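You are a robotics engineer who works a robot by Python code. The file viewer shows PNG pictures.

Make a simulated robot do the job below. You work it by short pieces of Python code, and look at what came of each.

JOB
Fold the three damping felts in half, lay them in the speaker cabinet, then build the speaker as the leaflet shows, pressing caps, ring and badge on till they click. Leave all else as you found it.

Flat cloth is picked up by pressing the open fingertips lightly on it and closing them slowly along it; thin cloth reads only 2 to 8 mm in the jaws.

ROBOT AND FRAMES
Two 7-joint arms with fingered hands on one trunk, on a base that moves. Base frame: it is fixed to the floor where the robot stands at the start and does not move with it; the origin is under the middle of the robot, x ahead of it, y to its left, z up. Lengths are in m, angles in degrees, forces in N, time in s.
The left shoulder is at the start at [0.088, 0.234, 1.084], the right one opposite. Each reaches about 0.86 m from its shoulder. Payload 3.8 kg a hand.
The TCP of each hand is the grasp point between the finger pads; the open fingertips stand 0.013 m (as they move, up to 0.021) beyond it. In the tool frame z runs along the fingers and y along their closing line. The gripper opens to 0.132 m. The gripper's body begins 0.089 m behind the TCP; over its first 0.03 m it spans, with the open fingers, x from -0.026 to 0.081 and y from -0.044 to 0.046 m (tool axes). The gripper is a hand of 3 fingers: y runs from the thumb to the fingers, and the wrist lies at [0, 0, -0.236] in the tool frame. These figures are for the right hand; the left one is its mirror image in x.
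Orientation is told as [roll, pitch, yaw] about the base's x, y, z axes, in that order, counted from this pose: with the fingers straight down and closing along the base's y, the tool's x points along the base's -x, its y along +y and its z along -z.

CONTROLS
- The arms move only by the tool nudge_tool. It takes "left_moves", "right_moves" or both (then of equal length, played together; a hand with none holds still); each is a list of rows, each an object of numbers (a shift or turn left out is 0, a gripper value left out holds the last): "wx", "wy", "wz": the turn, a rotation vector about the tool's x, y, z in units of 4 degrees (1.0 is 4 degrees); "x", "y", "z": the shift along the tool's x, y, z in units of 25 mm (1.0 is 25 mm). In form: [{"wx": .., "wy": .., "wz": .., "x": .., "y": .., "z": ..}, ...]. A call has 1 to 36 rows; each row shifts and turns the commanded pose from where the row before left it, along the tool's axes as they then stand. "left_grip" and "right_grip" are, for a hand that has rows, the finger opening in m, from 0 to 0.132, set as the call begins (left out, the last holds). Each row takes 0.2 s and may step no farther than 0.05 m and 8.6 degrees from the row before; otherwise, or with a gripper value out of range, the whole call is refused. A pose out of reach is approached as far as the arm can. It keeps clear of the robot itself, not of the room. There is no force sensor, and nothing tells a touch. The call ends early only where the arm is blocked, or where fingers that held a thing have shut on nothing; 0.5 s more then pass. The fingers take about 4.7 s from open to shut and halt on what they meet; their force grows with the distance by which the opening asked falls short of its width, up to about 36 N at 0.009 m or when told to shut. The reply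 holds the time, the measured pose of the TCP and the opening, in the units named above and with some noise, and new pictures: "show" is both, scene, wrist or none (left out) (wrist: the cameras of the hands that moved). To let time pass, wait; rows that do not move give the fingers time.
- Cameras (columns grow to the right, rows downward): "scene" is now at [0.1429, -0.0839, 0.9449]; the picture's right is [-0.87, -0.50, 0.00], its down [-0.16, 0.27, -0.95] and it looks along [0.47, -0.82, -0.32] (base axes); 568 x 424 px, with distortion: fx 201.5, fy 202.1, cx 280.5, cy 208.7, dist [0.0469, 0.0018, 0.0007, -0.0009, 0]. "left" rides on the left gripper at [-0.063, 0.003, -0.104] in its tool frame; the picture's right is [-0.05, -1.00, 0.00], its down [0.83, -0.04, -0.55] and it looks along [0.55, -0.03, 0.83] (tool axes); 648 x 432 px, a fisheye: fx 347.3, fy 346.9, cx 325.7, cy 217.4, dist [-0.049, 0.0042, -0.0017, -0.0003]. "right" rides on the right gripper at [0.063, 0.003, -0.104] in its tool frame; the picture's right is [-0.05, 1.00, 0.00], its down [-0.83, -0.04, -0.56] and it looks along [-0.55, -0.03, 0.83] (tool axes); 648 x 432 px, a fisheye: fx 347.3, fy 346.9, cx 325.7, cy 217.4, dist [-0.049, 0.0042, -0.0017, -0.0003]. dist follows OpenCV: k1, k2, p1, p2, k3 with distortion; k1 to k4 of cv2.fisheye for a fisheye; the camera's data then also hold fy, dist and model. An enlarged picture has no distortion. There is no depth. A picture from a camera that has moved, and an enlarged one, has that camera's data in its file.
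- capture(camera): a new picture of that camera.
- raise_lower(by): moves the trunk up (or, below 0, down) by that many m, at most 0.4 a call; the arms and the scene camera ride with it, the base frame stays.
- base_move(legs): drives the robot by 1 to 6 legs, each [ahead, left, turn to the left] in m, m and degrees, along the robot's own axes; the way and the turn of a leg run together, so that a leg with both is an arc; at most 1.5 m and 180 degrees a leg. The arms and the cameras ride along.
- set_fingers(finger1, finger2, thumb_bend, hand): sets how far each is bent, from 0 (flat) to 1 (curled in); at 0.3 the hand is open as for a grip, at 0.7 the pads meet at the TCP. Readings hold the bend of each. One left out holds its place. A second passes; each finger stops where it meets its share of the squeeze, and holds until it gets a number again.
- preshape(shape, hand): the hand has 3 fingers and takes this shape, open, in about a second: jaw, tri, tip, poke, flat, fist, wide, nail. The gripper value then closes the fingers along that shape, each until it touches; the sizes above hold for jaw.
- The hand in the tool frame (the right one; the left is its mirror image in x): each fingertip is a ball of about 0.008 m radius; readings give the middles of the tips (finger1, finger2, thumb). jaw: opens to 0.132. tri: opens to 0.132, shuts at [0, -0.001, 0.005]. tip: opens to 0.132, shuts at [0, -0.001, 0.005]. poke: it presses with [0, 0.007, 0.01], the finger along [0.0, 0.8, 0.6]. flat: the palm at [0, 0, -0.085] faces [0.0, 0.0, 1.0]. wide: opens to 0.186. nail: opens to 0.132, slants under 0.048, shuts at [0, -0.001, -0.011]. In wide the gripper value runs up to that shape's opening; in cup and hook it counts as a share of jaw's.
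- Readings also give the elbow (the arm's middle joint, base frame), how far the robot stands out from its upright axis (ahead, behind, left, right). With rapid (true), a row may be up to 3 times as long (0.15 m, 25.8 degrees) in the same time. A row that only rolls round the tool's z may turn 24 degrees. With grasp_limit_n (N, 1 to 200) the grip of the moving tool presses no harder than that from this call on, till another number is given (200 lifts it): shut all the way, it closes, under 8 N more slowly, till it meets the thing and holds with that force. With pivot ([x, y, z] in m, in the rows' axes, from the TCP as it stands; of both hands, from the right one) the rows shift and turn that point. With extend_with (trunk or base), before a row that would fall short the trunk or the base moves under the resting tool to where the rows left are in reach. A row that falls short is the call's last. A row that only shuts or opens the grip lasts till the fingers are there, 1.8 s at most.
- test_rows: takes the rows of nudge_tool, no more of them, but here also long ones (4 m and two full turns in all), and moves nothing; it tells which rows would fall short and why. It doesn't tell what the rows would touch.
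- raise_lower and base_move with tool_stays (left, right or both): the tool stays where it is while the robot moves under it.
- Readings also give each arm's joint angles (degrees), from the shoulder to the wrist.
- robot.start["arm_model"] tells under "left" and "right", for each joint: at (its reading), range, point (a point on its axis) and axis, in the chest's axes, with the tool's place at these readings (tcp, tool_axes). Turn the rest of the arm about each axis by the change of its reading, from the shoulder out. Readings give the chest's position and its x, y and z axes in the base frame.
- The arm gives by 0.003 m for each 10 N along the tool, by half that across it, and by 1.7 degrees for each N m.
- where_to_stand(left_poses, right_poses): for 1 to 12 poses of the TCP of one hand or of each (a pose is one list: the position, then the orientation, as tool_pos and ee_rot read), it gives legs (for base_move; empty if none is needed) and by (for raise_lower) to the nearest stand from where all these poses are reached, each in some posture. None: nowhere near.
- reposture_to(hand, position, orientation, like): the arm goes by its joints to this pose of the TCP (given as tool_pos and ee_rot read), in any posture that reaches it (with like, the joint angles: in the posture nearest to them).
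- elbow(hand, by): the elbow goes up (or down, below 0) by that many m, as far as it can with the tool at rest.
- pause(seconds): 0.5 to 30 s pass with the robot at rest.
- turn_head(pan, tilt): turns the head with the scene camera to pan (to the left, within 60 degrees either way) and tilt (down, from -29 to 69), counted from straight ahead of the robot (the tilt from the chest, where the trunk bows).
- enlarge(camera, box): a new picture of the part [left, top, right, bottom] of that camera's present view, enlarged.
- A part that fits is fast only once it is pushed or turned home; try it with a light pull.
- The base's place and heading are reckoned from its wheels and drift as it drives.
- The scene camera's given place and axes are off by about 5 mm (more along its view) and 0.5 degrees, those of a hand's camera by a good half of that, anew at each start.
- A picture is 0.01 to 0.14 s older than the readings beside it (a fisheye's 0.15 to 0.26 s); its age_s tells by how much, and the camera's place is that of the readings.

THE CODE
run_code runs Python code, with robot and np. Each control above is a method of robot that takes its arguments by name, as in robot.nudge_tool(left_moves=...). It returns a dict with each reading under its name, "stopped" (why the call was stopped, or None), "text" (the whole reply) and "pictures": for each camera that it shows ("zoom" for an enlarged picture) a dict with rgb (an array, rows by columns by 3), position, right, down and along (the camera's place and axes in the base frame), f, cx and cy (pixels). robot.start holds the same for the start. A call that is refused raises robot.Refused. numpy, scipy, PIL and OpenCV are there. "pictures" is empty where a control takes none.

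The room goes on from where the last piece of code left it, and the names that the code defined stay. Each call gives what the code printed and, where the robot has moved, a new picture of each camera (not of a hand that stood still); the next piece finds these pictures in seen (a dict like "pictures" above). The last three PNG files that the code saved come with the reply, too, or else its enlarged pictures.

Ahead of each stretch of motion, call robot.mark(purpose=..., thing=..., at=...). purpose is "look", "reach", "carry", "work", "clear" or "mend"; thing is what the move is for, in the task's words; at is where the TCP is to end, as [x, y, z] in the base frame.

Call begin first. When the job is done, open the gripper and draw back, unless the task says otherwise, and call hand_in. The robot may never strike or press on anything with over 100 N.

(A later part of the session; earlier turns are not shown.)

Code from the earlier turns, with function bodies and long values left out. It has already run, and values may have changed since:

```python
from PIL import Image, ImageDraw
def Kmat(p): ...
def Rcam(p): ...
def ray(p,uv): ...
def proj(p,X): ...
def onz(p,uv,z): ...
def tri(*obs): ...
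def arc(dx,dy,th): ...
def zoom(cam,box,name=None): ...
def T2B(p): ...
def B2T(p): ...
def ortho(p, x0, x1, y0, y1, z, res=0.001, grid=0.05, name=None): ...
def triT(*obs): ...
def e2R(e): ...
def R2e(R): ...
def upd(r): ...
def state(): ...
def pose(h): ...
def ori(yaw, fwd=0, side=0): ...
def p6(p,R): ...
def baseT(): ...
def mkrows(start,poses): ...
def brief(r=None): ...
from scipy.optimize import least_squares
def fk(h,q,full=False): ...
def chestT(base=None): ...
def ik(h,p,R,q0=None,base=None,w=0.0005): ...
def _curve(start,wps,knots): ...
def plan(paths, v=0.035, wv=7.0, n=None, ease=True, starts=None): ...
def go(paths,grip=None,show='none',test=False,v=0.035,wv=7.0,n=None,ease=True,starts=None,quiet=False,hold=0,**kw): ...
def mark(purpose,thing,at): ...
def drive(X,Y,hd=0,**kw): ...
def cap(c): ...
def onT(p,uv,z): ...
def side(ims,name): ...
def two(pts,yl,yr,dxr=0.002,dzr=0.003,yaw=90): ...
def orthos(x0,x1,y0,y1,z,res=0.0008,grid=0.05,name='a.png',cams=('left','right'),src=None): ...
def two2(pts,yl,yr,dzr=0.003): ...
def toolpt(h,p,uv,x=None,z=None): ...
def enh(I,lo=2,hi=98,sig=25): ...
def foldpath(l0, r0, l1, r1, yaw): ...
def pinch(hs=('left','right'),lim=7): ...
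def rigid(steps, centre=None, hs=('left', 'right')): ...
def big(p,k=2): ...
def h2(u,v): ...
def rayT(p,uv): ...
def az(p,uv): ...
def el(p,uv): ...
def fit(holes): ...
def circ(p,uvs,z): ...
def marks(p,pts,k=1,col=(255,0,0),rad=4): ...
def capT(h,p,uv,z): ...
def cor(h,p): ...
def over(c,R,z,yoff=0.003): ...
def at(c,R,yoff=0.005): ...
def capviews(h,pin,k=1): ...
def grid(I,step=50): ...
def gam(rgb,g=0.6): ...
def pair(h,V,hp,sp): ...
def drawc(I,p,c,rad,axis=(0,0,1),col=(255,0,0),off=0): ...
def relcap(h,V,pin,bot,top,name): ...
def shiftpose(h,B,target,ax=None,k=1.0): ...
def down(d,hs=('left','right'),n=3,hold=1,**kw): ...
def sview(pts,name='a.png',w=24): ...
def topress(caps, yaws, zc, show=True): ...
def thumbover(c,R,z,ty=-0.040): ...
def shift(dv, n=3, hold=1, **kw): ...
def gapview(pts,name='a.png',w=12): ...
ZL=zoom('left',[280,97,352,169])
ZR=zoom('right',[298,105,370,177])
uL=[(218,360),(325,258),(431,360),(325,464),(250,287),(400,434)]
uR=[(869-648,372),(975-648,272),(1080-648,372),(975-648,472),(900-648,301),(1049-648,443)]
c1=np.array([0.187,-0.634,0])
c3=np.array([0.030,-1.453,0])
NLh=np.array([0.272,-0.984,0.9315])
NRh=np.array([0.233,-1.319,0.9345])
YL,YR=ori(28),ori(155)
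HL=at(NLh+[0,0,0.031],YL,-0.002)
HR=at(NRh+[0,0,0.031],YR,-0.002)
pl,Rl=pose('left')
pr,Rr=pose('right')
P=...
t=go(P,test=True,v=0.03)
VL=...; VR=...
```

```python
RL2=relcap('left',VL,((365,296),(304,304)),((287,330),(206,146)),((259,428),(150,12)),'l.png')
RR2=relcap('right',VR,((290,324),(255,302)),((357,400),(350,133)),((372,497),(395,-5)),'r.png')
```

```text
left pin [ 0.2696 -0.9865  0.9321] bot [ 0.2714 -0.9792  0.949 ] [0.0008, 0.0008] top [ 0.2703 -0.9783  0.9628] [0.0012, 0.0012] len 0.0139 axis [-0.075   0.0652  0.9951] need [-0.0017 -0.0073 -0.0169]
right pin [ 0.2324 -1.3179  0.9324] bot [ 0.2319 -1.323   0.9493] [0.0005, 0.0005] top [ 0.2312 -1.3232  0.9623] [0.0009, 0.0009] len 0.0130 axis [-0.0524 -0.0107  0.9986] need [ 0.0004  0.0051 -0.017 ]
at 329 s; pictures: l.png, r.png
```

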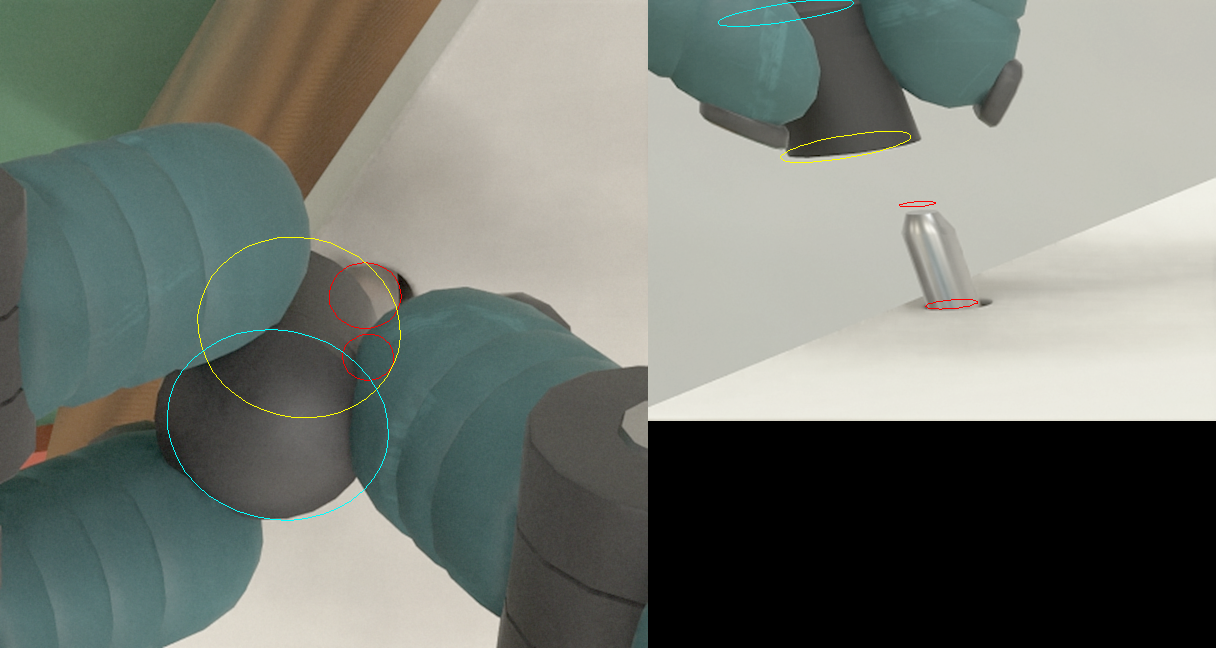

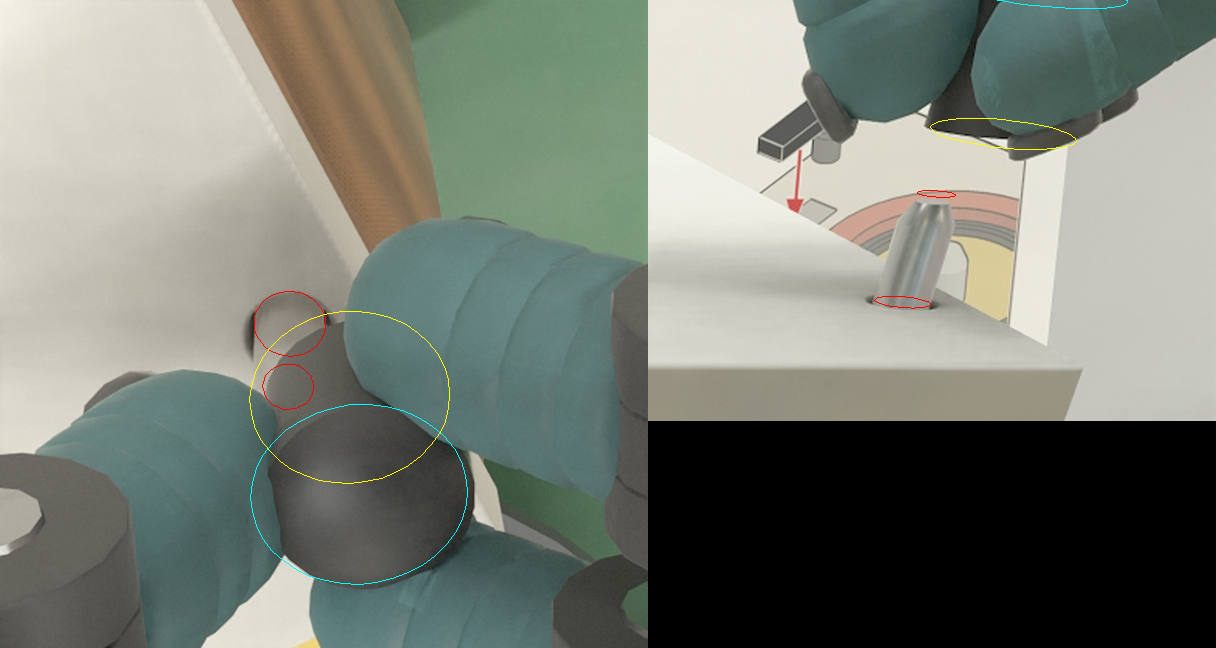

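```python
TL=shiftpose('left',RL2[1],RL2[0]+[0,0,0.0125],RL2[2],0.7)
TR=shiftpose('right',RR2[1],RR2[0]+[0,0,0.0125],RR2[2],0.3)
mark('carry','caps',TL[0]-[0,0,0.01])
go({'left':[TL],'right':[TR]},n=3,hold=1)
NLp=np.array([0.268,-0.9817,0.9315]);NRp=np.array([0.2336,-1.322,0.9315])
VL=capviews('left',NLp);VR=capviews('right',NRp)
side([gam(VL[1]['rgb']),gam(VL[0]['rgb'])],'l.png');side([gam(VR[1]['rgb']),gam(VR[0]['rgb'])],'r.png')
```

```text
t 330.1 stopped None base [-0.2786 -1.1719] 0.0
  left [ 0.2716 -0.9898  0.9576] [ 3.6  1.6 28.4] w 0.0045 tips [[-0.0118, 0.0101, 0.005], [0.0121, 0.0129, 0.0057], [-0.0004, -0.0085, 0.0038]] q [98.7, 53.1, -68.3, 81.9, -86.9, 97.5, -11.1]
  right [ 0.2335 -1.3155  0.9601] [  0.5  -0.4 154.6] w 0.0021 tips [[0.0117, 0.0096, 0.0046], [-0.012, 0.0057, 0.0042], [0.0005, -0.0087, 0.0039]] q [97.7, 55.1, -66.6, 94.6, -86.7, 94.8, -3.6]
at 330 s; pictures: scene, right, left, l.png, r.png
```

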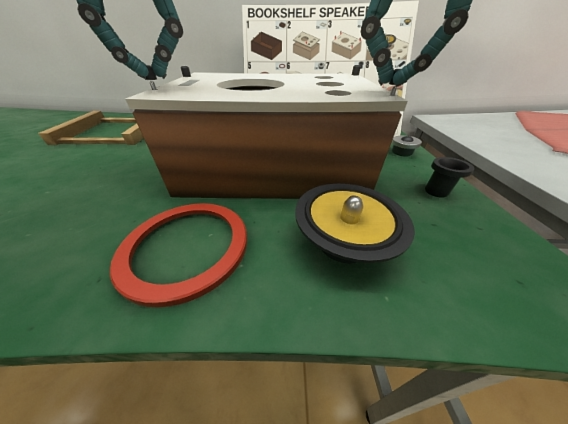

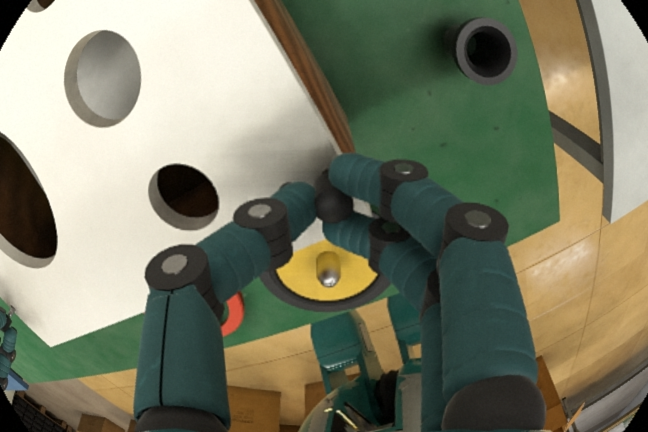

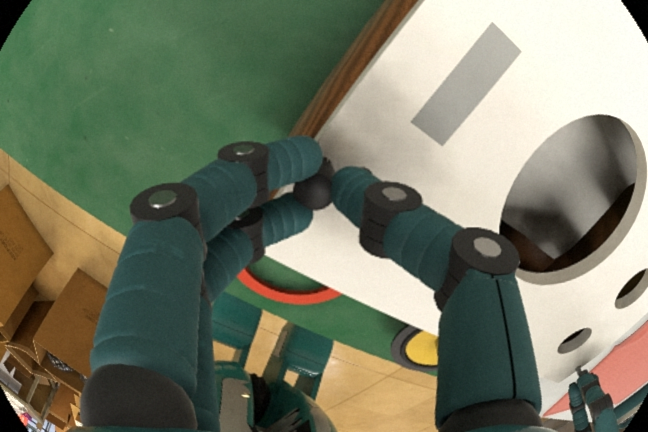

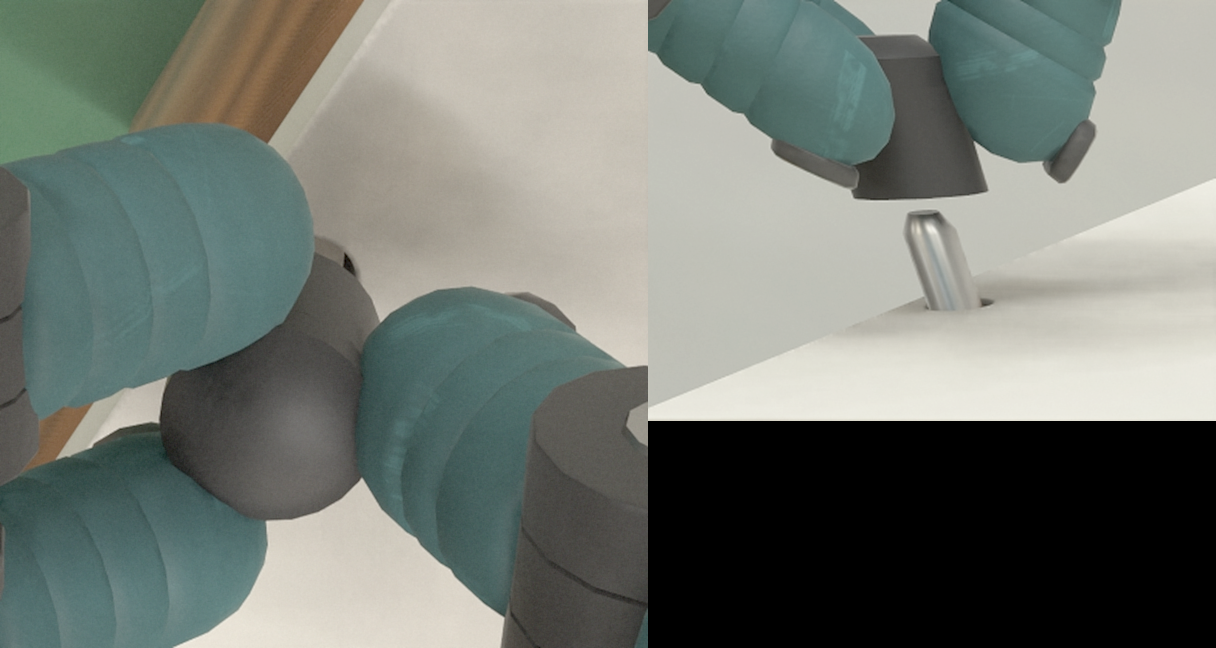

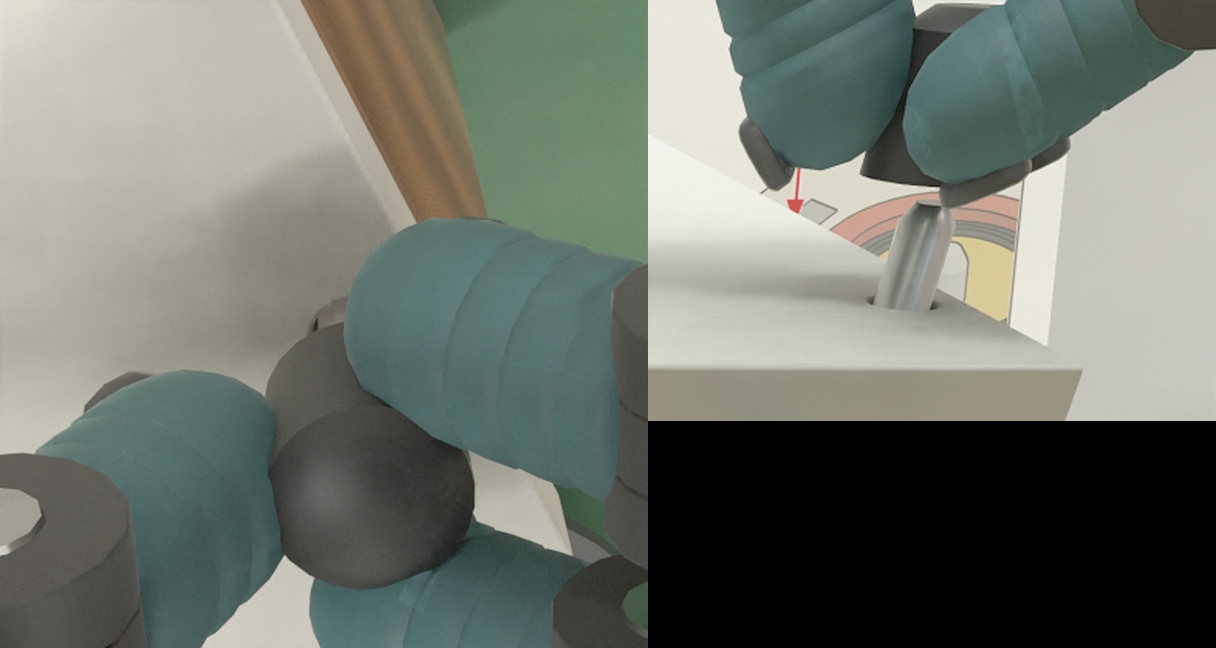

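```python
shift({'left':[0,0,-0.0095],'right':[0,0,-0.009]},n=4,hold=1)
gapview([NLp+[0,0,0.008],NRp+[0,0,0.008]],w=24)
```

```text
stopped None
  left [ 0.2708 -0.9892  0.9483] moved [-0.0008  0.0006 -0.0093] [ 3.6  1.5 28.4] w 0.0045 [[-0.0118, 0.0101, 0.005], [0.0115, 0.0128, 0.0036], [-0.0004, -0.0085, 0.0038]]
  right [ 0.2327 -1.3155  0.9516] moved [-0.0009  0.     -0.0085] [  0.5  -0.4 154.5] w 0.0021 [[0.0117, 0.0096, 0.0046], [-0.012, 0.0057, 0.0042], [0.0005, -0.0087, 0.0039]]
at 331 s; pictures: scene, right, left, a.png
```

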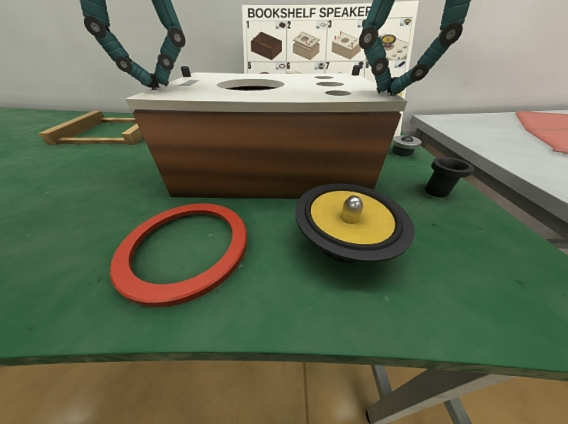

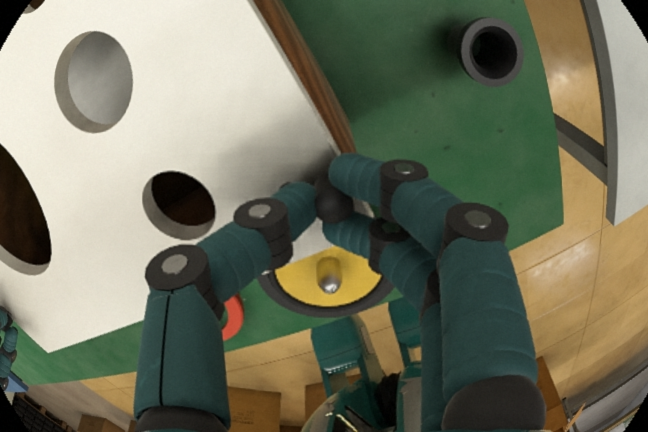

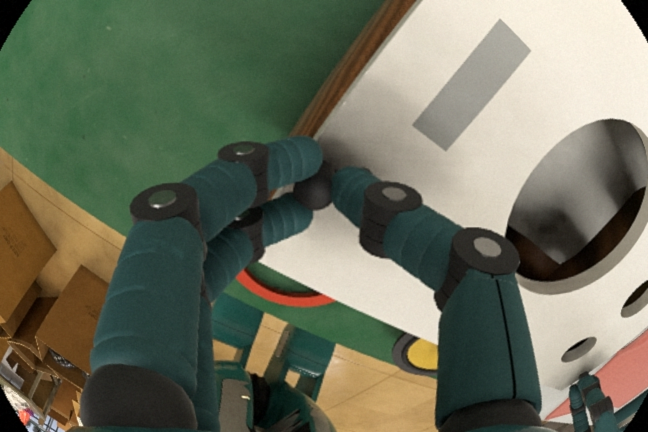

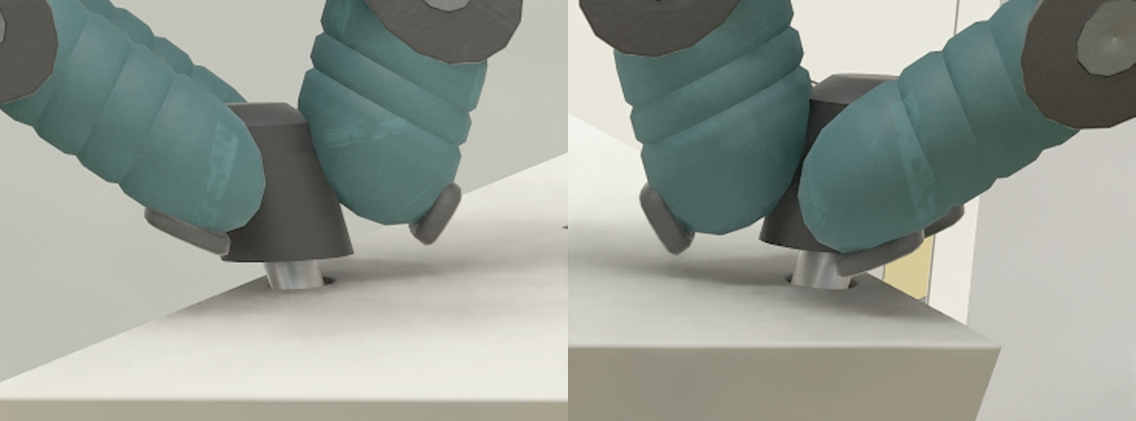

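```python
pl,Rl=pose('left');pr,Rr=pose('right')
PL=thumbover(RL2[0],YL,0.9645,-0.0455);PR=thumbover(RR2[0],YR,0.9665,-0.0455)
mark('work','caps',PL[0]-[0,0,0.008])
P={'left':[(pl+[0,0,0.002],Rl),(pl+[0,0,0.018],YL),PL],'right':[(pr+[0,0,0.002],Rr),(pr+[0,0,0.018],YR),PR]}
shift({'left':[0,0,0.0005],'right':[0,0,0.0005]},n=1,hold=1,left_grip=0.064,right_grip=0.064,grasp_limit_n=200)
go(P,n=8,hold=1)
def pressviews(h,pin,w=18):
    sc=cap('scene');u,v=proj(sc,T2B(np.array(pin)+[0,0,0.014]))[0]
    a=zoom('scene',[u-w,v-w*0.75,u+w,v+w*0.75]);b=zoom(h,[370,130,480,230] if h=='left' else [175,135,285,235]);return a,b
VL=pressviews('left',NLp,24);VR=pressviews('right',NRp,24)
side([gam(VL[1]['rgb'],0.6),gam(VL[0]['rgb'],0.6)],'l.png');side([gam(VR[1]['rgb'],0.6),gam(VR[0]['rgb'],0.6)],'r.png')
```

```text
stopped None
  left [ 0.2712 -0.9893  0.9484] moved [ 0.0003 -0.0001  0.0001] [ 3.5  1.5 28.4] w 0.0639 [[-0.0118, 0.0398, 0.0042], [0.012, 0.0399, 0.0049], [-0.0003, -0.0417, 0.0036]]
  right [ 0.233  -1.3155  0.9519] moved [0.0003 0.     0.0003] [  0.5  -0.4 154.5] w 0.0642 [[0.0119, 0.0398, 0.0052], [-0.0119, 0.0394, 0.0051], [-0.0006, -0.0409, 0.0046]]
t 335.0 stopped None base [-0.2786 -1.1719] 0.0
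  left [ 0.2487 -0.9456  0.9649] [ 0.  -0.1 28. ] w 0.0639 tips [[-0.0118, 0.0398, 0.0042], [0.012, 0.0399, 0.0049], [-0.0003, -0.0417, 0.0036]] q [96.2, 64.5, -67.1, 93.5, -85.3, 93.2, -11.2]
  right [ 0.2127 -1.3601  0.9667] [  0.1  -0.2 155.1] w 0.0642 tips [[0.0119, 0.0398, 0.0052], [-0.0119, 0.0394, 0.0051], [-0.0006, -0.0409, 0.0046]] q [96.0, 64.1, -65.8, 102.1, -84.7, 93.7, -5.5]
at 335 s; pictures: scene, right, left, l.png, r.png
```

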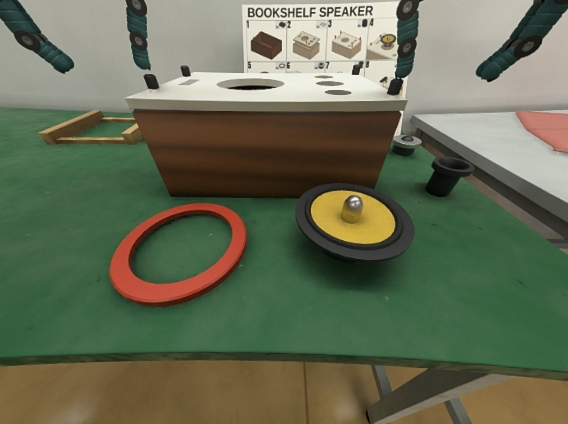

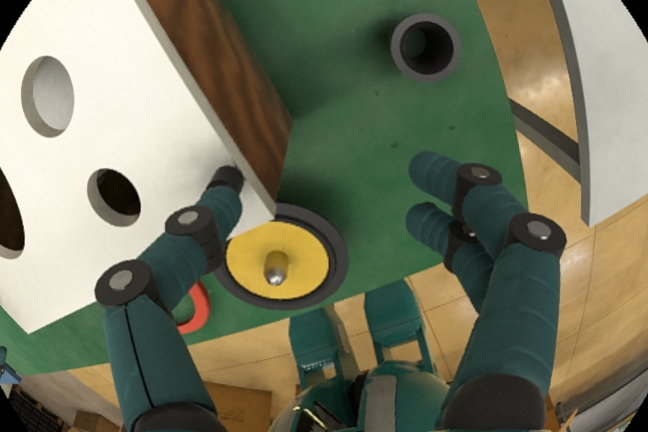

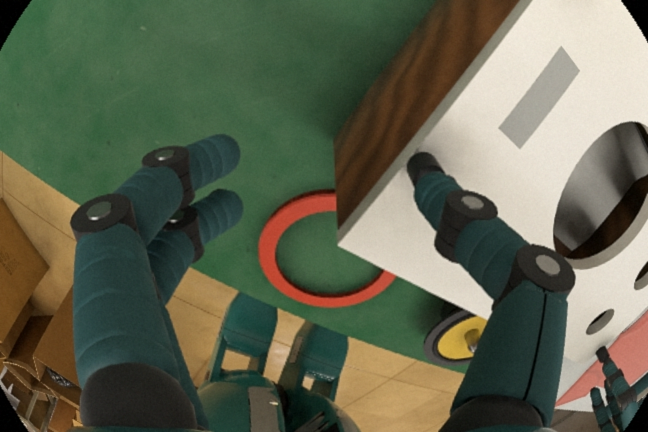

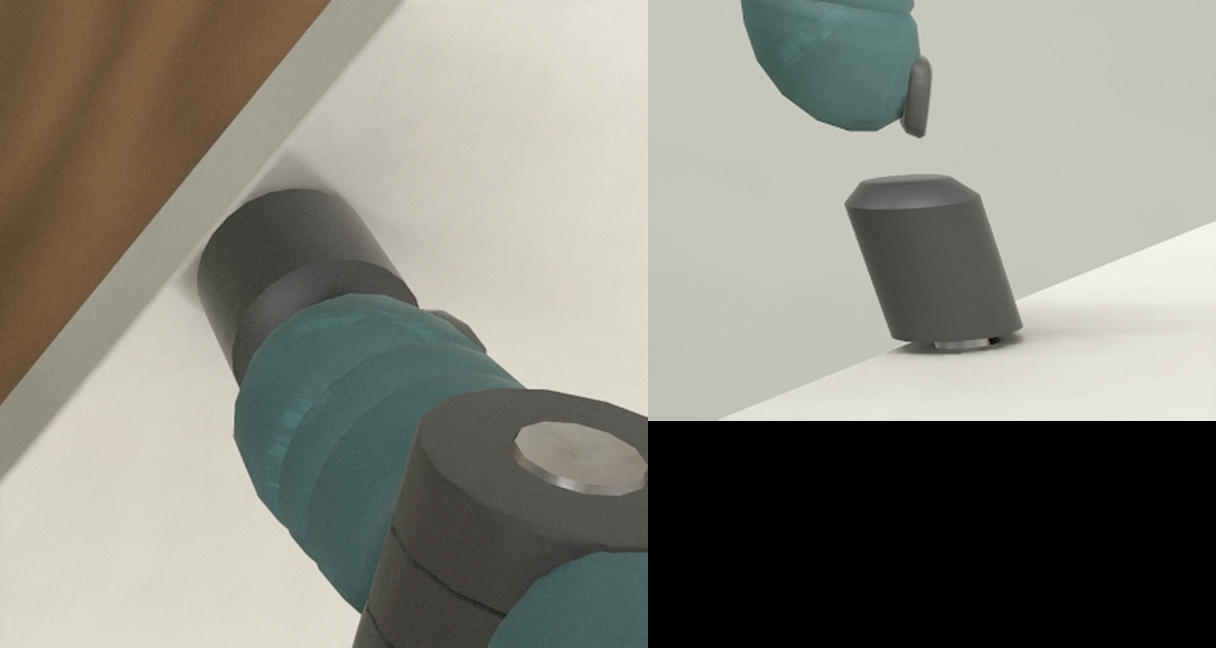

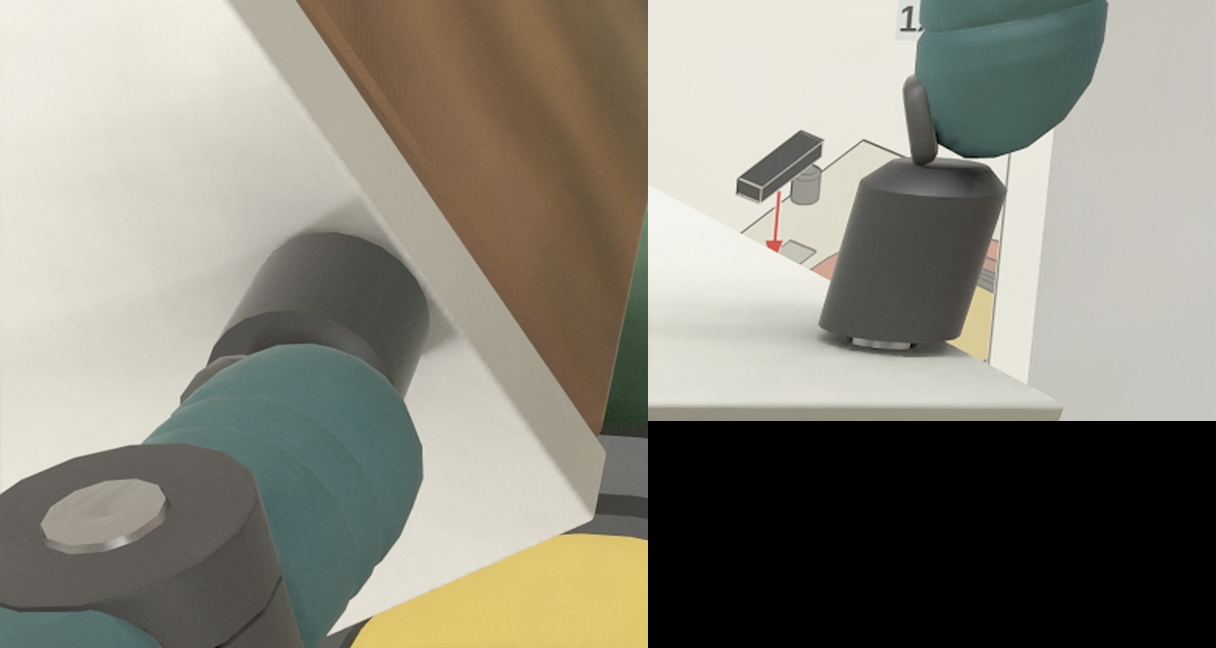

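```python
def capfit(h,Z,uvs,z,r=0.0073):
    w=cor(h,Z);pts=np.array([onT(w,uv,z) for uv in uvs])
    s_=least_squares(lambda c:np.linalg.norm(pts[:,:2]-c,axis=1)-r,pts[:,:2].mean(0)-[0.004,0]);return s_.x,np.abs(s_.fun).max()
for h,Z,uvs,z,us,zs in (('left',VL[1],[(197,272),(205,240),(230,212),(265,193),(297,188),(330,195),(352,212)],0.9332,[(232,365),(245,315),(285,277),(335,260),(385,268),(415,300)],0.9465),
                  ('right',VR[1],[(275,252),(300,236),(330,232),(370,243),(405,268),(427,305),(426,330)],0.9345,[(210,358),(230,327),(272,311),(320,318),(365,345),(392,385)],0.948)):
    p,R=pose(h);b=p+R@[0,-0.0475,0.012]
    for c in (capfit(h,Z,uvs,z),capfit(h,Z,us,zs)):
        d=R.T@(np.r_[c[0],b[2]]-b);print(h,c,'cap rel nail tool',d.round(4),'T',(np.r_[c[0],b[2]]-b).round(4))
```

```text
left (array([ 0.2671, -0.9839]), np.float64(0.00014456515809888916)) cap rel nail tool [ 0.0018  0.0051 -0.    ] T [-0.0039  0.0036  0.    ]
left (array([ 0.267 , -0.9843]), np.float64(9.748820109535105e-05)) cap rel nail tool [ 0.002   0.0047 -0.    ] T [-0.004   0.0032  0.    ]
right (array([ 0.2292, -1.3197]), np.float64(0.00014214219679462015)) cap rel nail tool [-0.002   0.0039  0.    ] T [-0.0035 -0.0027  0.    ]
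right (array([ 0.229 , -1.3197]), np.float64(0.0001294117081822605)) cap rel nail tool [-0.0022  0.004   0.    ] T [-0.0037 -0.0027  0.    ]
at 335 s; pictures: none, as the robot has not moved
```

```python
yl=YL[:,1];yr=YR[:,1];xl=np.array([np.cos(np.radians(28)),np.sin(np.radians(28)),0]);xr=np.array([np.cos(np.radians(-25)),np.sin(np.radians(-25)),0])
def rowsT(h,steps):
    R=pose(h)[1];out=[]
    for d,n in steps:
        v=R.T@(np.array(d,float)/n)/0.025;out+=[dict(x=float(v[0]),y=float(v[1]),z=float(v[2]))]*n
    return out
def seq(S,**kw):
    p0={h:pose(h)[0] for h in S}
    r=upd(robot.nudge_tool(**{h+'_moves':rowsT(h,S[h]) for h in S},**kw));print('stopped',r['stopped'])
    for h in S:
        p,R=pose(h);cmd=p0[h]+sum(np.array(d,float) for d,n in S[h]); print(' ',h,p,'short',(p-cmd).round(4),R2e(R).round(1),'w',r[h+'_gripper_width'],np.array(r[h+'_fingertips']).round(4).tolist())
    return r
Z=np.array([0,0,1.])
seq({'left':[(yl*0.002-xl*0.0012-Z*0.0042,2),(yl*0.0045-Z*0.0165,6),([0,0,0],1)],'right':[(-xr*0.0012,2),(yr*0.0045-Z*0.0165,6),([0,0,0],1)]})
gapview([NLp+[0,0,0.012],NRp+[0,0,0.012]],w=22)
```

```text
stopped None
  left [ 0.2448 -0.9428  0.9576] short [ 0.0002 -0.0024  0.0134] [-2.6 -0.5 28. ] w 0.0654 [[-0.0118, 0.0398, 0.0042], [0.012, 0.0399, 0.0049], [-0.0002, -0.0429, 0.0037]]
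  right [ 0.2111 -1.3605  0.9619] short [0.0014 0.0031 0.0117] [ -2.5   0.4 155.1] w 0.0654 [[0.0119, 0.0398, 0.0052], [-0.0119, 0.0394, 0.0051], [-0.0003, -0.0434, 0.0025]]
at 337 s; pictures: scene, right, left, a.png
```

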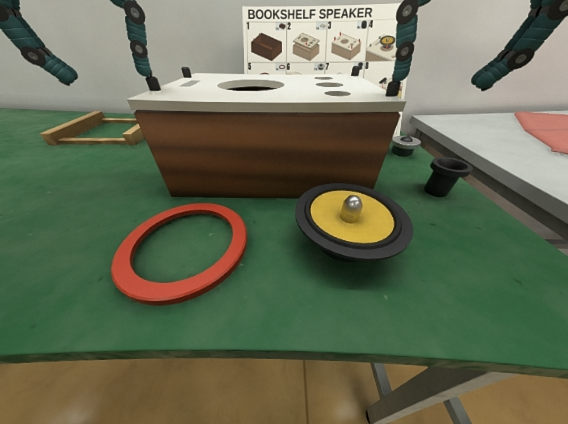

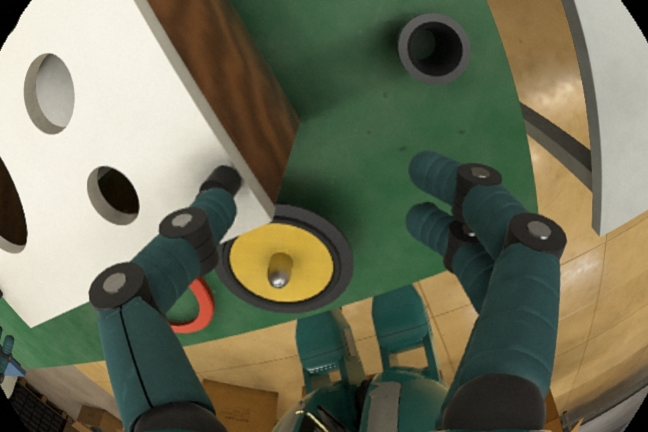

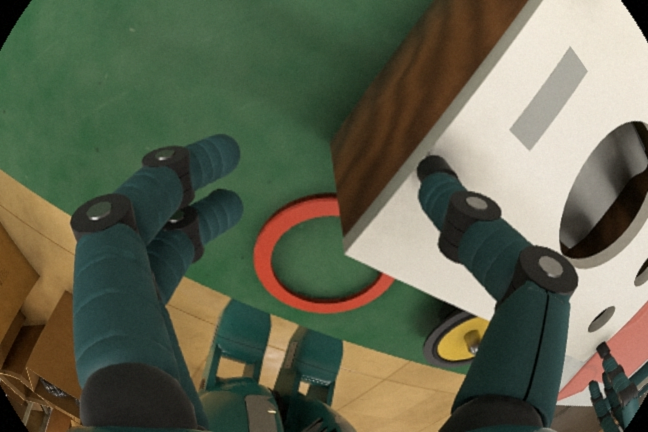

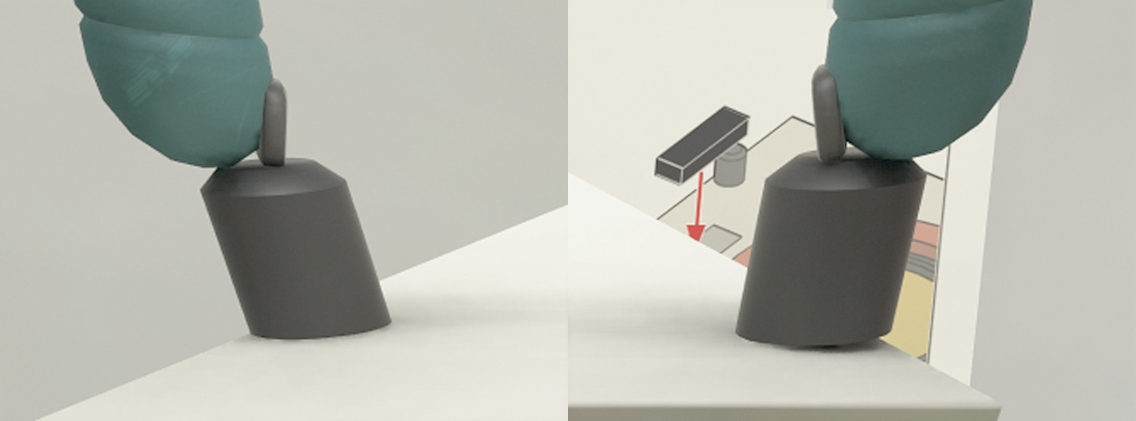

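```python
seq({'left':[(-yl*0.0045+Z*0.022,3),([0,0,0],1)],'right':[(yr*0.003-Z*0.002,3),([0,0,0],1)]})
gapview([NLp+[0,0,0.012],NRp+[0,0,0.012]],w=22)
```

```text
stopped None
  left [ 0.2473 -0.9449  0.9669] short [ 0.0004  0.0019 -0.0127] [ 0.  -0.1 28. ] w 0.0639 [[-0.0118, 0.0398, 0.0042], [0.012, 0.0399, 0.0049], [-0.0002, -0.0407, 0.0035]]
  right [ 0.2119 -1.3601  0.9622] short [0.0021 0.0031 0.0023] [ -2.8   0.4 155.3] w 0.0645 [[0.0119, 0.0398, 0.0052], [-0.0119, 0.0394, 0.0051], [-0.0002, -0.042, 0.0037]]
at 339 s; pictures: scene, left, a.png
```

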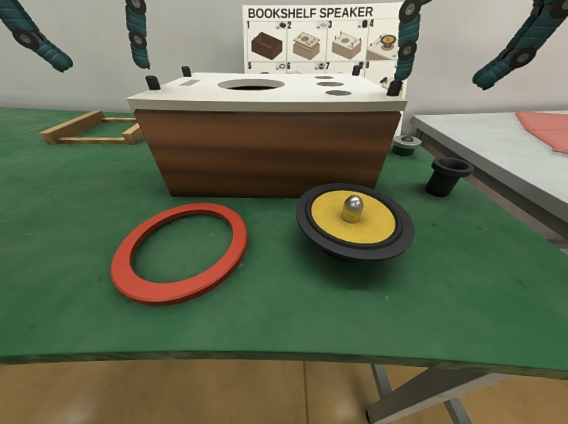

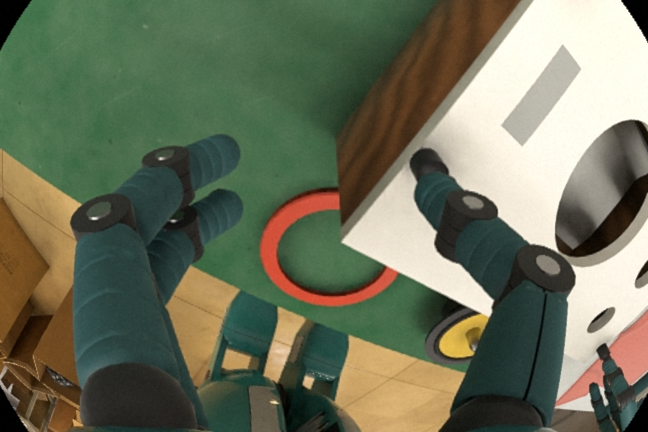

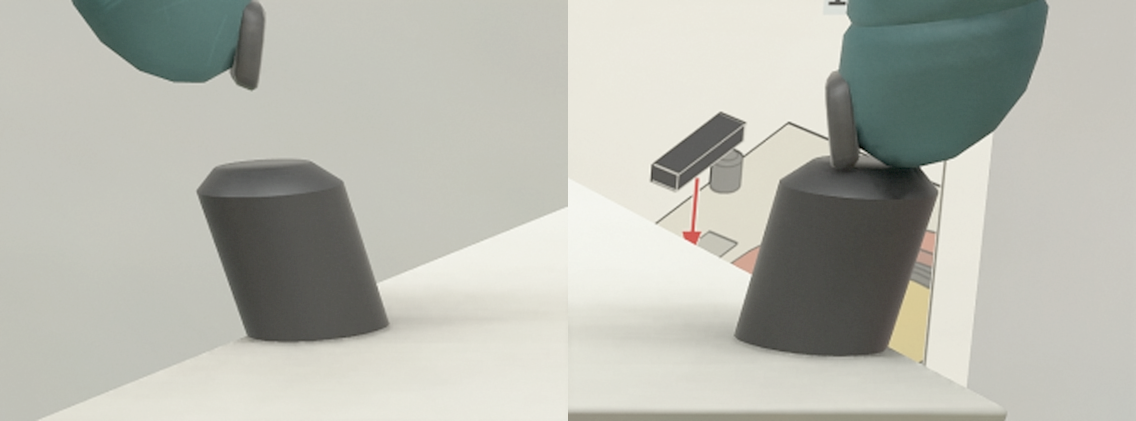

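```python
mark('work','caps',[0.27,-0.987,0.949])
seq({'right':[(-yr*0.0075+Z*0.024,3)]})
cL=np.array([0.2682,-0.985,0]);cR=np.array([0.2305,-1.3185,0])
P={'left':[over(cL,YL,0.966),over(cL,YL,0.9485)],'right':[over(cR,YR,0.970),over(cR,YR,0.9515)]}
go(P,n=8,hold=1,grip=0.030,quiet=True)
pinch(lim=2)
shift({'left':[0,0,0.004],'right':[0,0,0.004]},n=2,hold=0)
gapview([NLp+[0,0,0.012],NRp+[0,0,0.012]],w=24)
```

```text
stopped None
  right [ 0.213  -1.3578  0.9715] short [-0.0021 -0.0045 -0.0147] [  0.1  -0.1 155.1] w 0.0636 [[0.0119, 0.0398, 0.0052], [-0.0119, 0.0394, 0.0051], [0.0, -0.0402, 0.004]]
t 345.3 stopped None base [-0.2786 -1.1719] 0.0
  left [ 0.2685 -0.9868  0.948 ] [ 0.1 -0.1 28. ] w 0.0078 tips [[-0.0119, 0.01, 0.0052], [0.0118, 0.0113, 0.0048], [-0.0001, -0.0126, 0.0036]] q [97.0, 56.5, -68.2, 87.4, -87.8, 92.6, -9.8]
  right [ 0.2319 -1.316   0.9515] [  0.1  -0.2 155.1] w 0.003 tips [[0.0119, 0.0123, 0.0061], [-0.0119, 0.0095, 0.0055], [-0.0002, -0.0122, 0.005]] q [97.1, 55.6, -67.1, 95.7, -87.3, 93.5, -3.7]
stopped None
  left [ 0.2688 -0.9871  0.9522] moved [ 0.0003 -0.0003  0.0042] [ 0.  -0.1 28. ] w 0.0066 [[-0.0119, 0.0093, 0.0055], [0.0118, 0.0113, 0.0048], [0.0002, -0.0125, 0.0035]]
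  right [ 0.2317 -1.3158  0.9543] moved [-0.0002  0.0002  0.0028] [  0.1  -0.2 155.1] w 0.0024 [[0.0119, 0.0123, 0.0061], [-0.0119, 0.0095, 0.0055], [-0.0002, -0.0122, 0.005]]
at 346 s; pictures: scene, right, left, a.png
```

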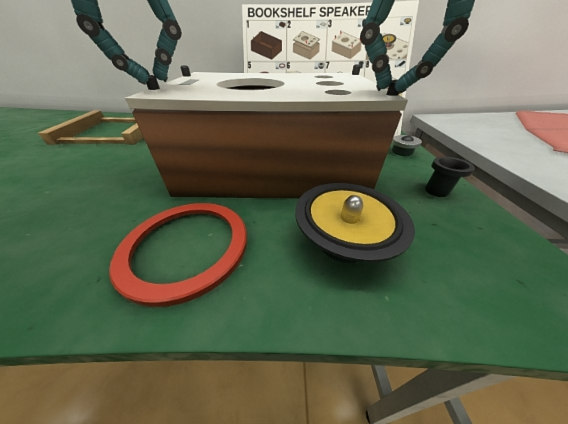

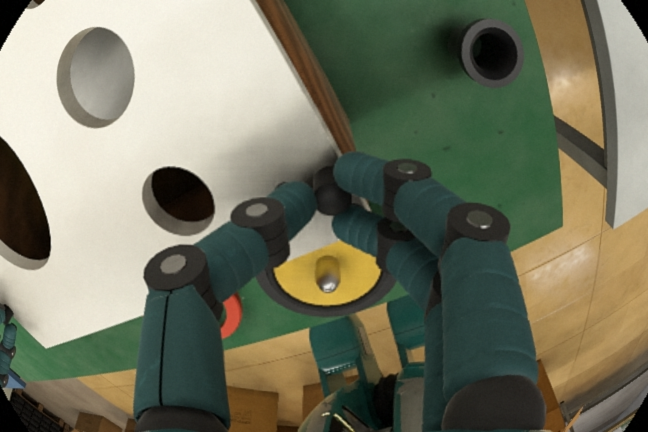

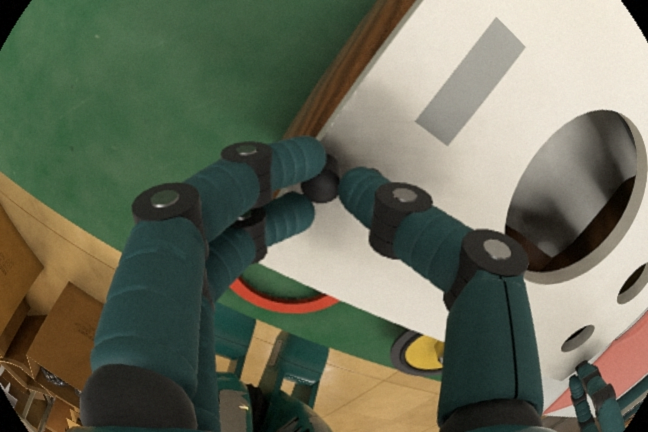

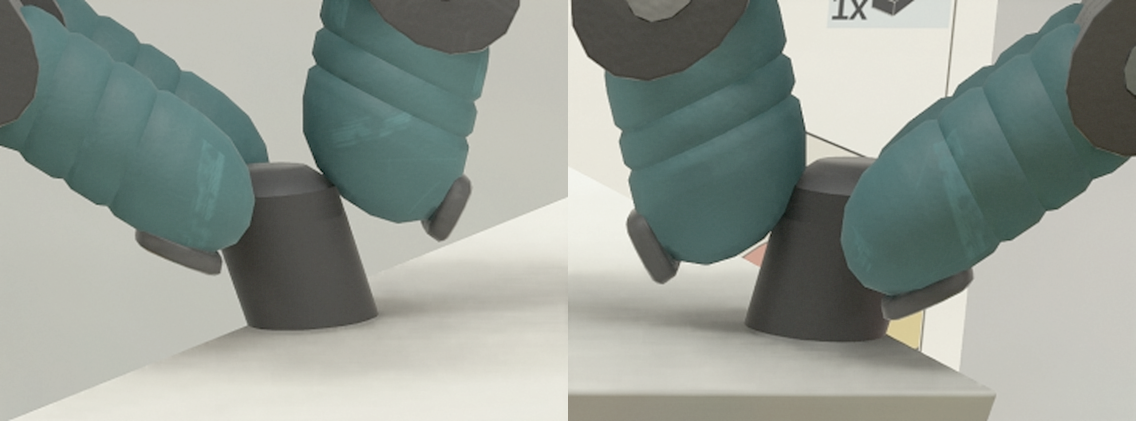

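```python
Ws=zoom('scene',[285,172,425,277]);Wr=zoom('right',[250,205,410,325]);Hl=zoom('left',[480,100,648,295]);Rs=zoom('scene',[100,190,260,310])
side([Ws['rgb'],Wr['rgb']],'a.png');side([Hl['rgb'],Rs['rgb']],'b.png')
L1=zoom('scene',[240,0,420,135],'c.png')
print(Ws['rgb'].shape,Wr['rgb'].shape,Hl['rgb'].shape,Rs['rgb'].shape)
import os;print([f for f in os.listdir('.') if f.endswith('png')],os.getcwd())
```

```text
(421, 568, 3) (648, 648, 3) (648, 648, 3) (421, 568, 3)
['o3.png', 'r.png', 'a.png', 'c.png', 's.png', 'h.png', 'o1.png', 'l.png', 'o2.png', 'b.png'] /workdir/runs/start0
at 346 s; pictures: a.png, b.png, c.png
```

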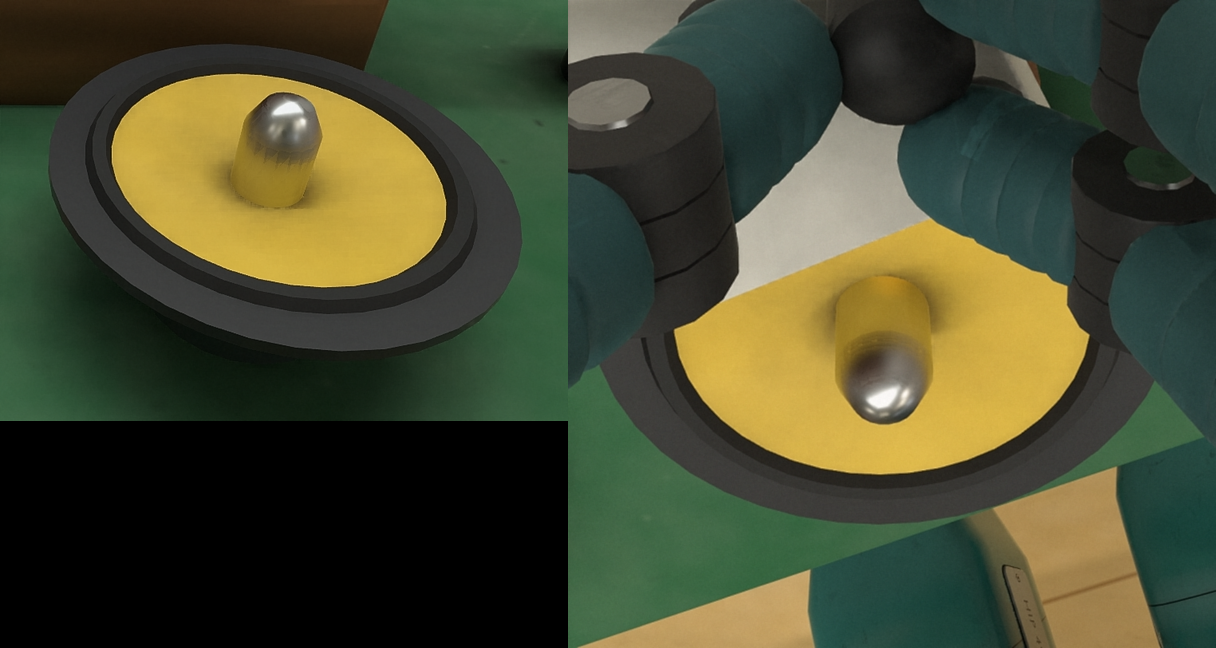

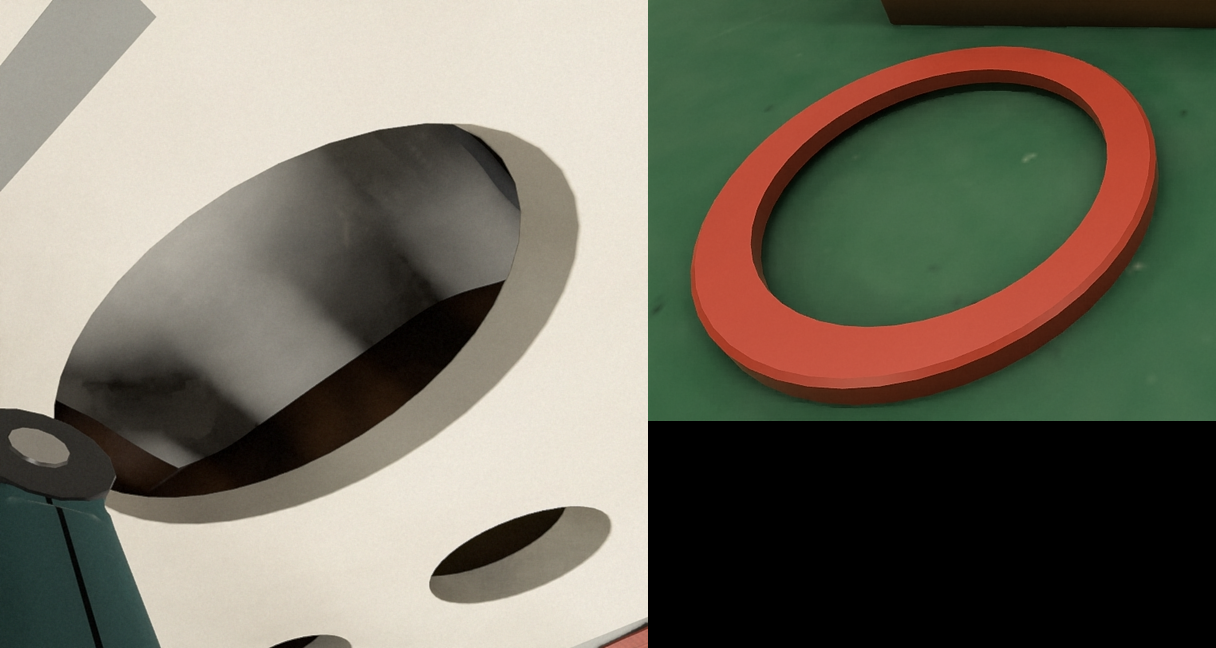

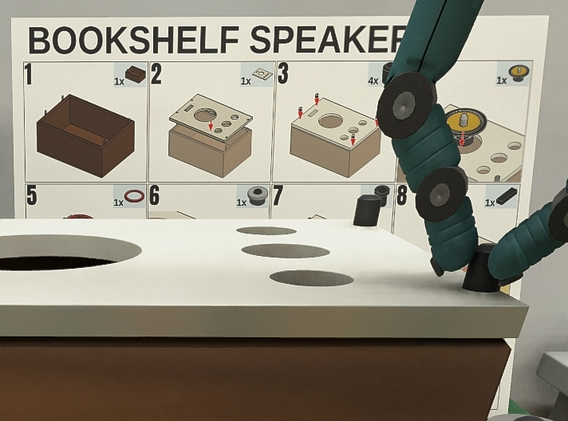

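```python
wr=cor('right',Wr)
print('knob base',triT((Ws,(270,186)),(wr,(314,305))),'knob top',triT((Ws,(287,104)),(wr,(317,398))))
cone=[(111,157),(150,93),(240,73),(350,100),(430,165),(446,210),(400,272),(320,287),(220,262),(135,203)]
rim=[(49,175),(95,82),(240,43),(400,85),(500,172),(521,235),(470,320),(340,351),(180,315),(75,235)]
for z in (0.82,0.825,0.83,0.835):
    print(z,'cone',circ(Ws,cone,z),circ(wr,[(675-568,335),(720-568,415),(800-568,464),(880-568,474),(980-568,455),(1060-568,395),(1088-568,337)],z),'rim',circ(Ws,rim,z),circ(wr,[(602-568,370),(680-568,462),(780-568,512),(880-568,524),(1000-568,506),(1100-568,448),(1150-568,388)],z))
hl=cor('left',Hl)
hp=[(55,410),(75,340),(130,265),(230,190),(330,143),(430,123),(500,130),(560,175),(579,230),(560,305),(480,400),(380,472),(280,512),(190,523),(120,508)]
for z in (0.9305,0.932,0.9335):print('hole',z,circ(hl,hp,z),circ(hl,[(429,583),(460,545),(520,515),(575,506),(611,525),(580,568),(520,595),(460,603)],z))
ro=[(691-648,270),(740-648,172),(850-648,82),(990-648,46),(1110-648,76),(1156-648,155),(1110-648,262),(990-648,352),(850-648,388),(740-648,362)]
ri=[(751-648,243),(790-648,160),(880-648,93),(990-648,69),(1075-648,92),(1108-648,150),(1070-648,238),(980-648,303),(870-648,327),(785-648,305)]
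for z in (0.786,0.789,0.792):print('ring',z,circ(Rs,ro,z),circ(Rs,ri,z))
Hr=zoom('right',[0,10,260,280]);Image.fromarray(Hr['rgb']).save('a.png')
```

```text
knob base (array([ 0.1046, -1.254 ,  0.8221]), [0.0023, 0.0023]) knob top (array([ 0.1057, -1.2536,  0.8529]), [0.001, 0.001])
0.82 cone (array([ 0.1166, -1.2607]), np.float64(0.1028), 0.0007) (array([ 0.096 , -1.2467]), np.float64(0.0989), 0.0004) rim (array([ 0.1158, -1.2604]), np.float64(0.1453), 0.0009) (array([ 0.0959, -1.2467]), np.float64(0.1382), 0.0003)
0.825 cone (array([ 0.1109, -1.258 ]), np.float64(0.0998), 0.0007) (array([ 0.1001, -1.2488]), np.float64(0.0968), 0.0003) rim (array([ 0.1101, -1.2578]), np.float64(0.1411), 0.0009) (array([ 0.1   , -1.2488]), np.float64(0.1353), 0.0003)
0.83 cone (array([ 0.1051, -1.2554]), np.float64(0.0969), 0.0006) (array([ 0.1042, -1.2509]), np.float64(0.0947), 0.0003) rim (array([ 0.1044, -1.2552]), np.float64(0.137), 0.0008) (array([ 0.1041, -1.2509]), np.float64(0.1324), 0.0003)
0.835 cone (array([ 0.0994, -1.2528]), np.float64(0.094), 0.0006) (array([ 0.1083, -1.2531]), np.float64(0.0926), 0.0003) rim (array([ 0.0987, -1.2525]), np.float64(0.1328), 0.0008) (array([ 0.1083, -1.253 ]), np.float64(0.1294), 0.0003)
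hole 0.9305 (array([ 0.3285, -1.1207]), np.float64(0.1155), 0.0006) (array([ 0.3243, -1.2572]), np.float64(0.0482), 0.0005)
hole 0.932 (array([ 0.3284, -1.1188]), np.float64(0.1141), 0.0006) (array([ 0.3242, -1.2536]), np.float64(0.0477), 0.0005)
hole 0.9335 (array([ 0.3283, -1.1168]), np.float64(0.1128), 0.0006) (array([ 0.3242, -1.25  ]), np.float64(0.0471), 0.0005)
ring 0.786 (array([ 0.0989, -1.0404]), np.float64(0.1614), 0.0008) (array([ 0.1002, -1.0396]), np.float64(0.1261), 0.0004)
ring 0.789 (array([ 0.0963, -1.0423]), np.float64(0.1591), 0.0008) (array([ 0.0975, -1.0415]), np.float64(0.1243), 0.0003)
ring 0.792 (array([ 0.0937, -1.0441]), np.float64(0.1568), 0.0008) (array([ 0.0949, -1.0433]), np.float64(0.1225), 0.0003)
at 346 s; pictures: a.png
```

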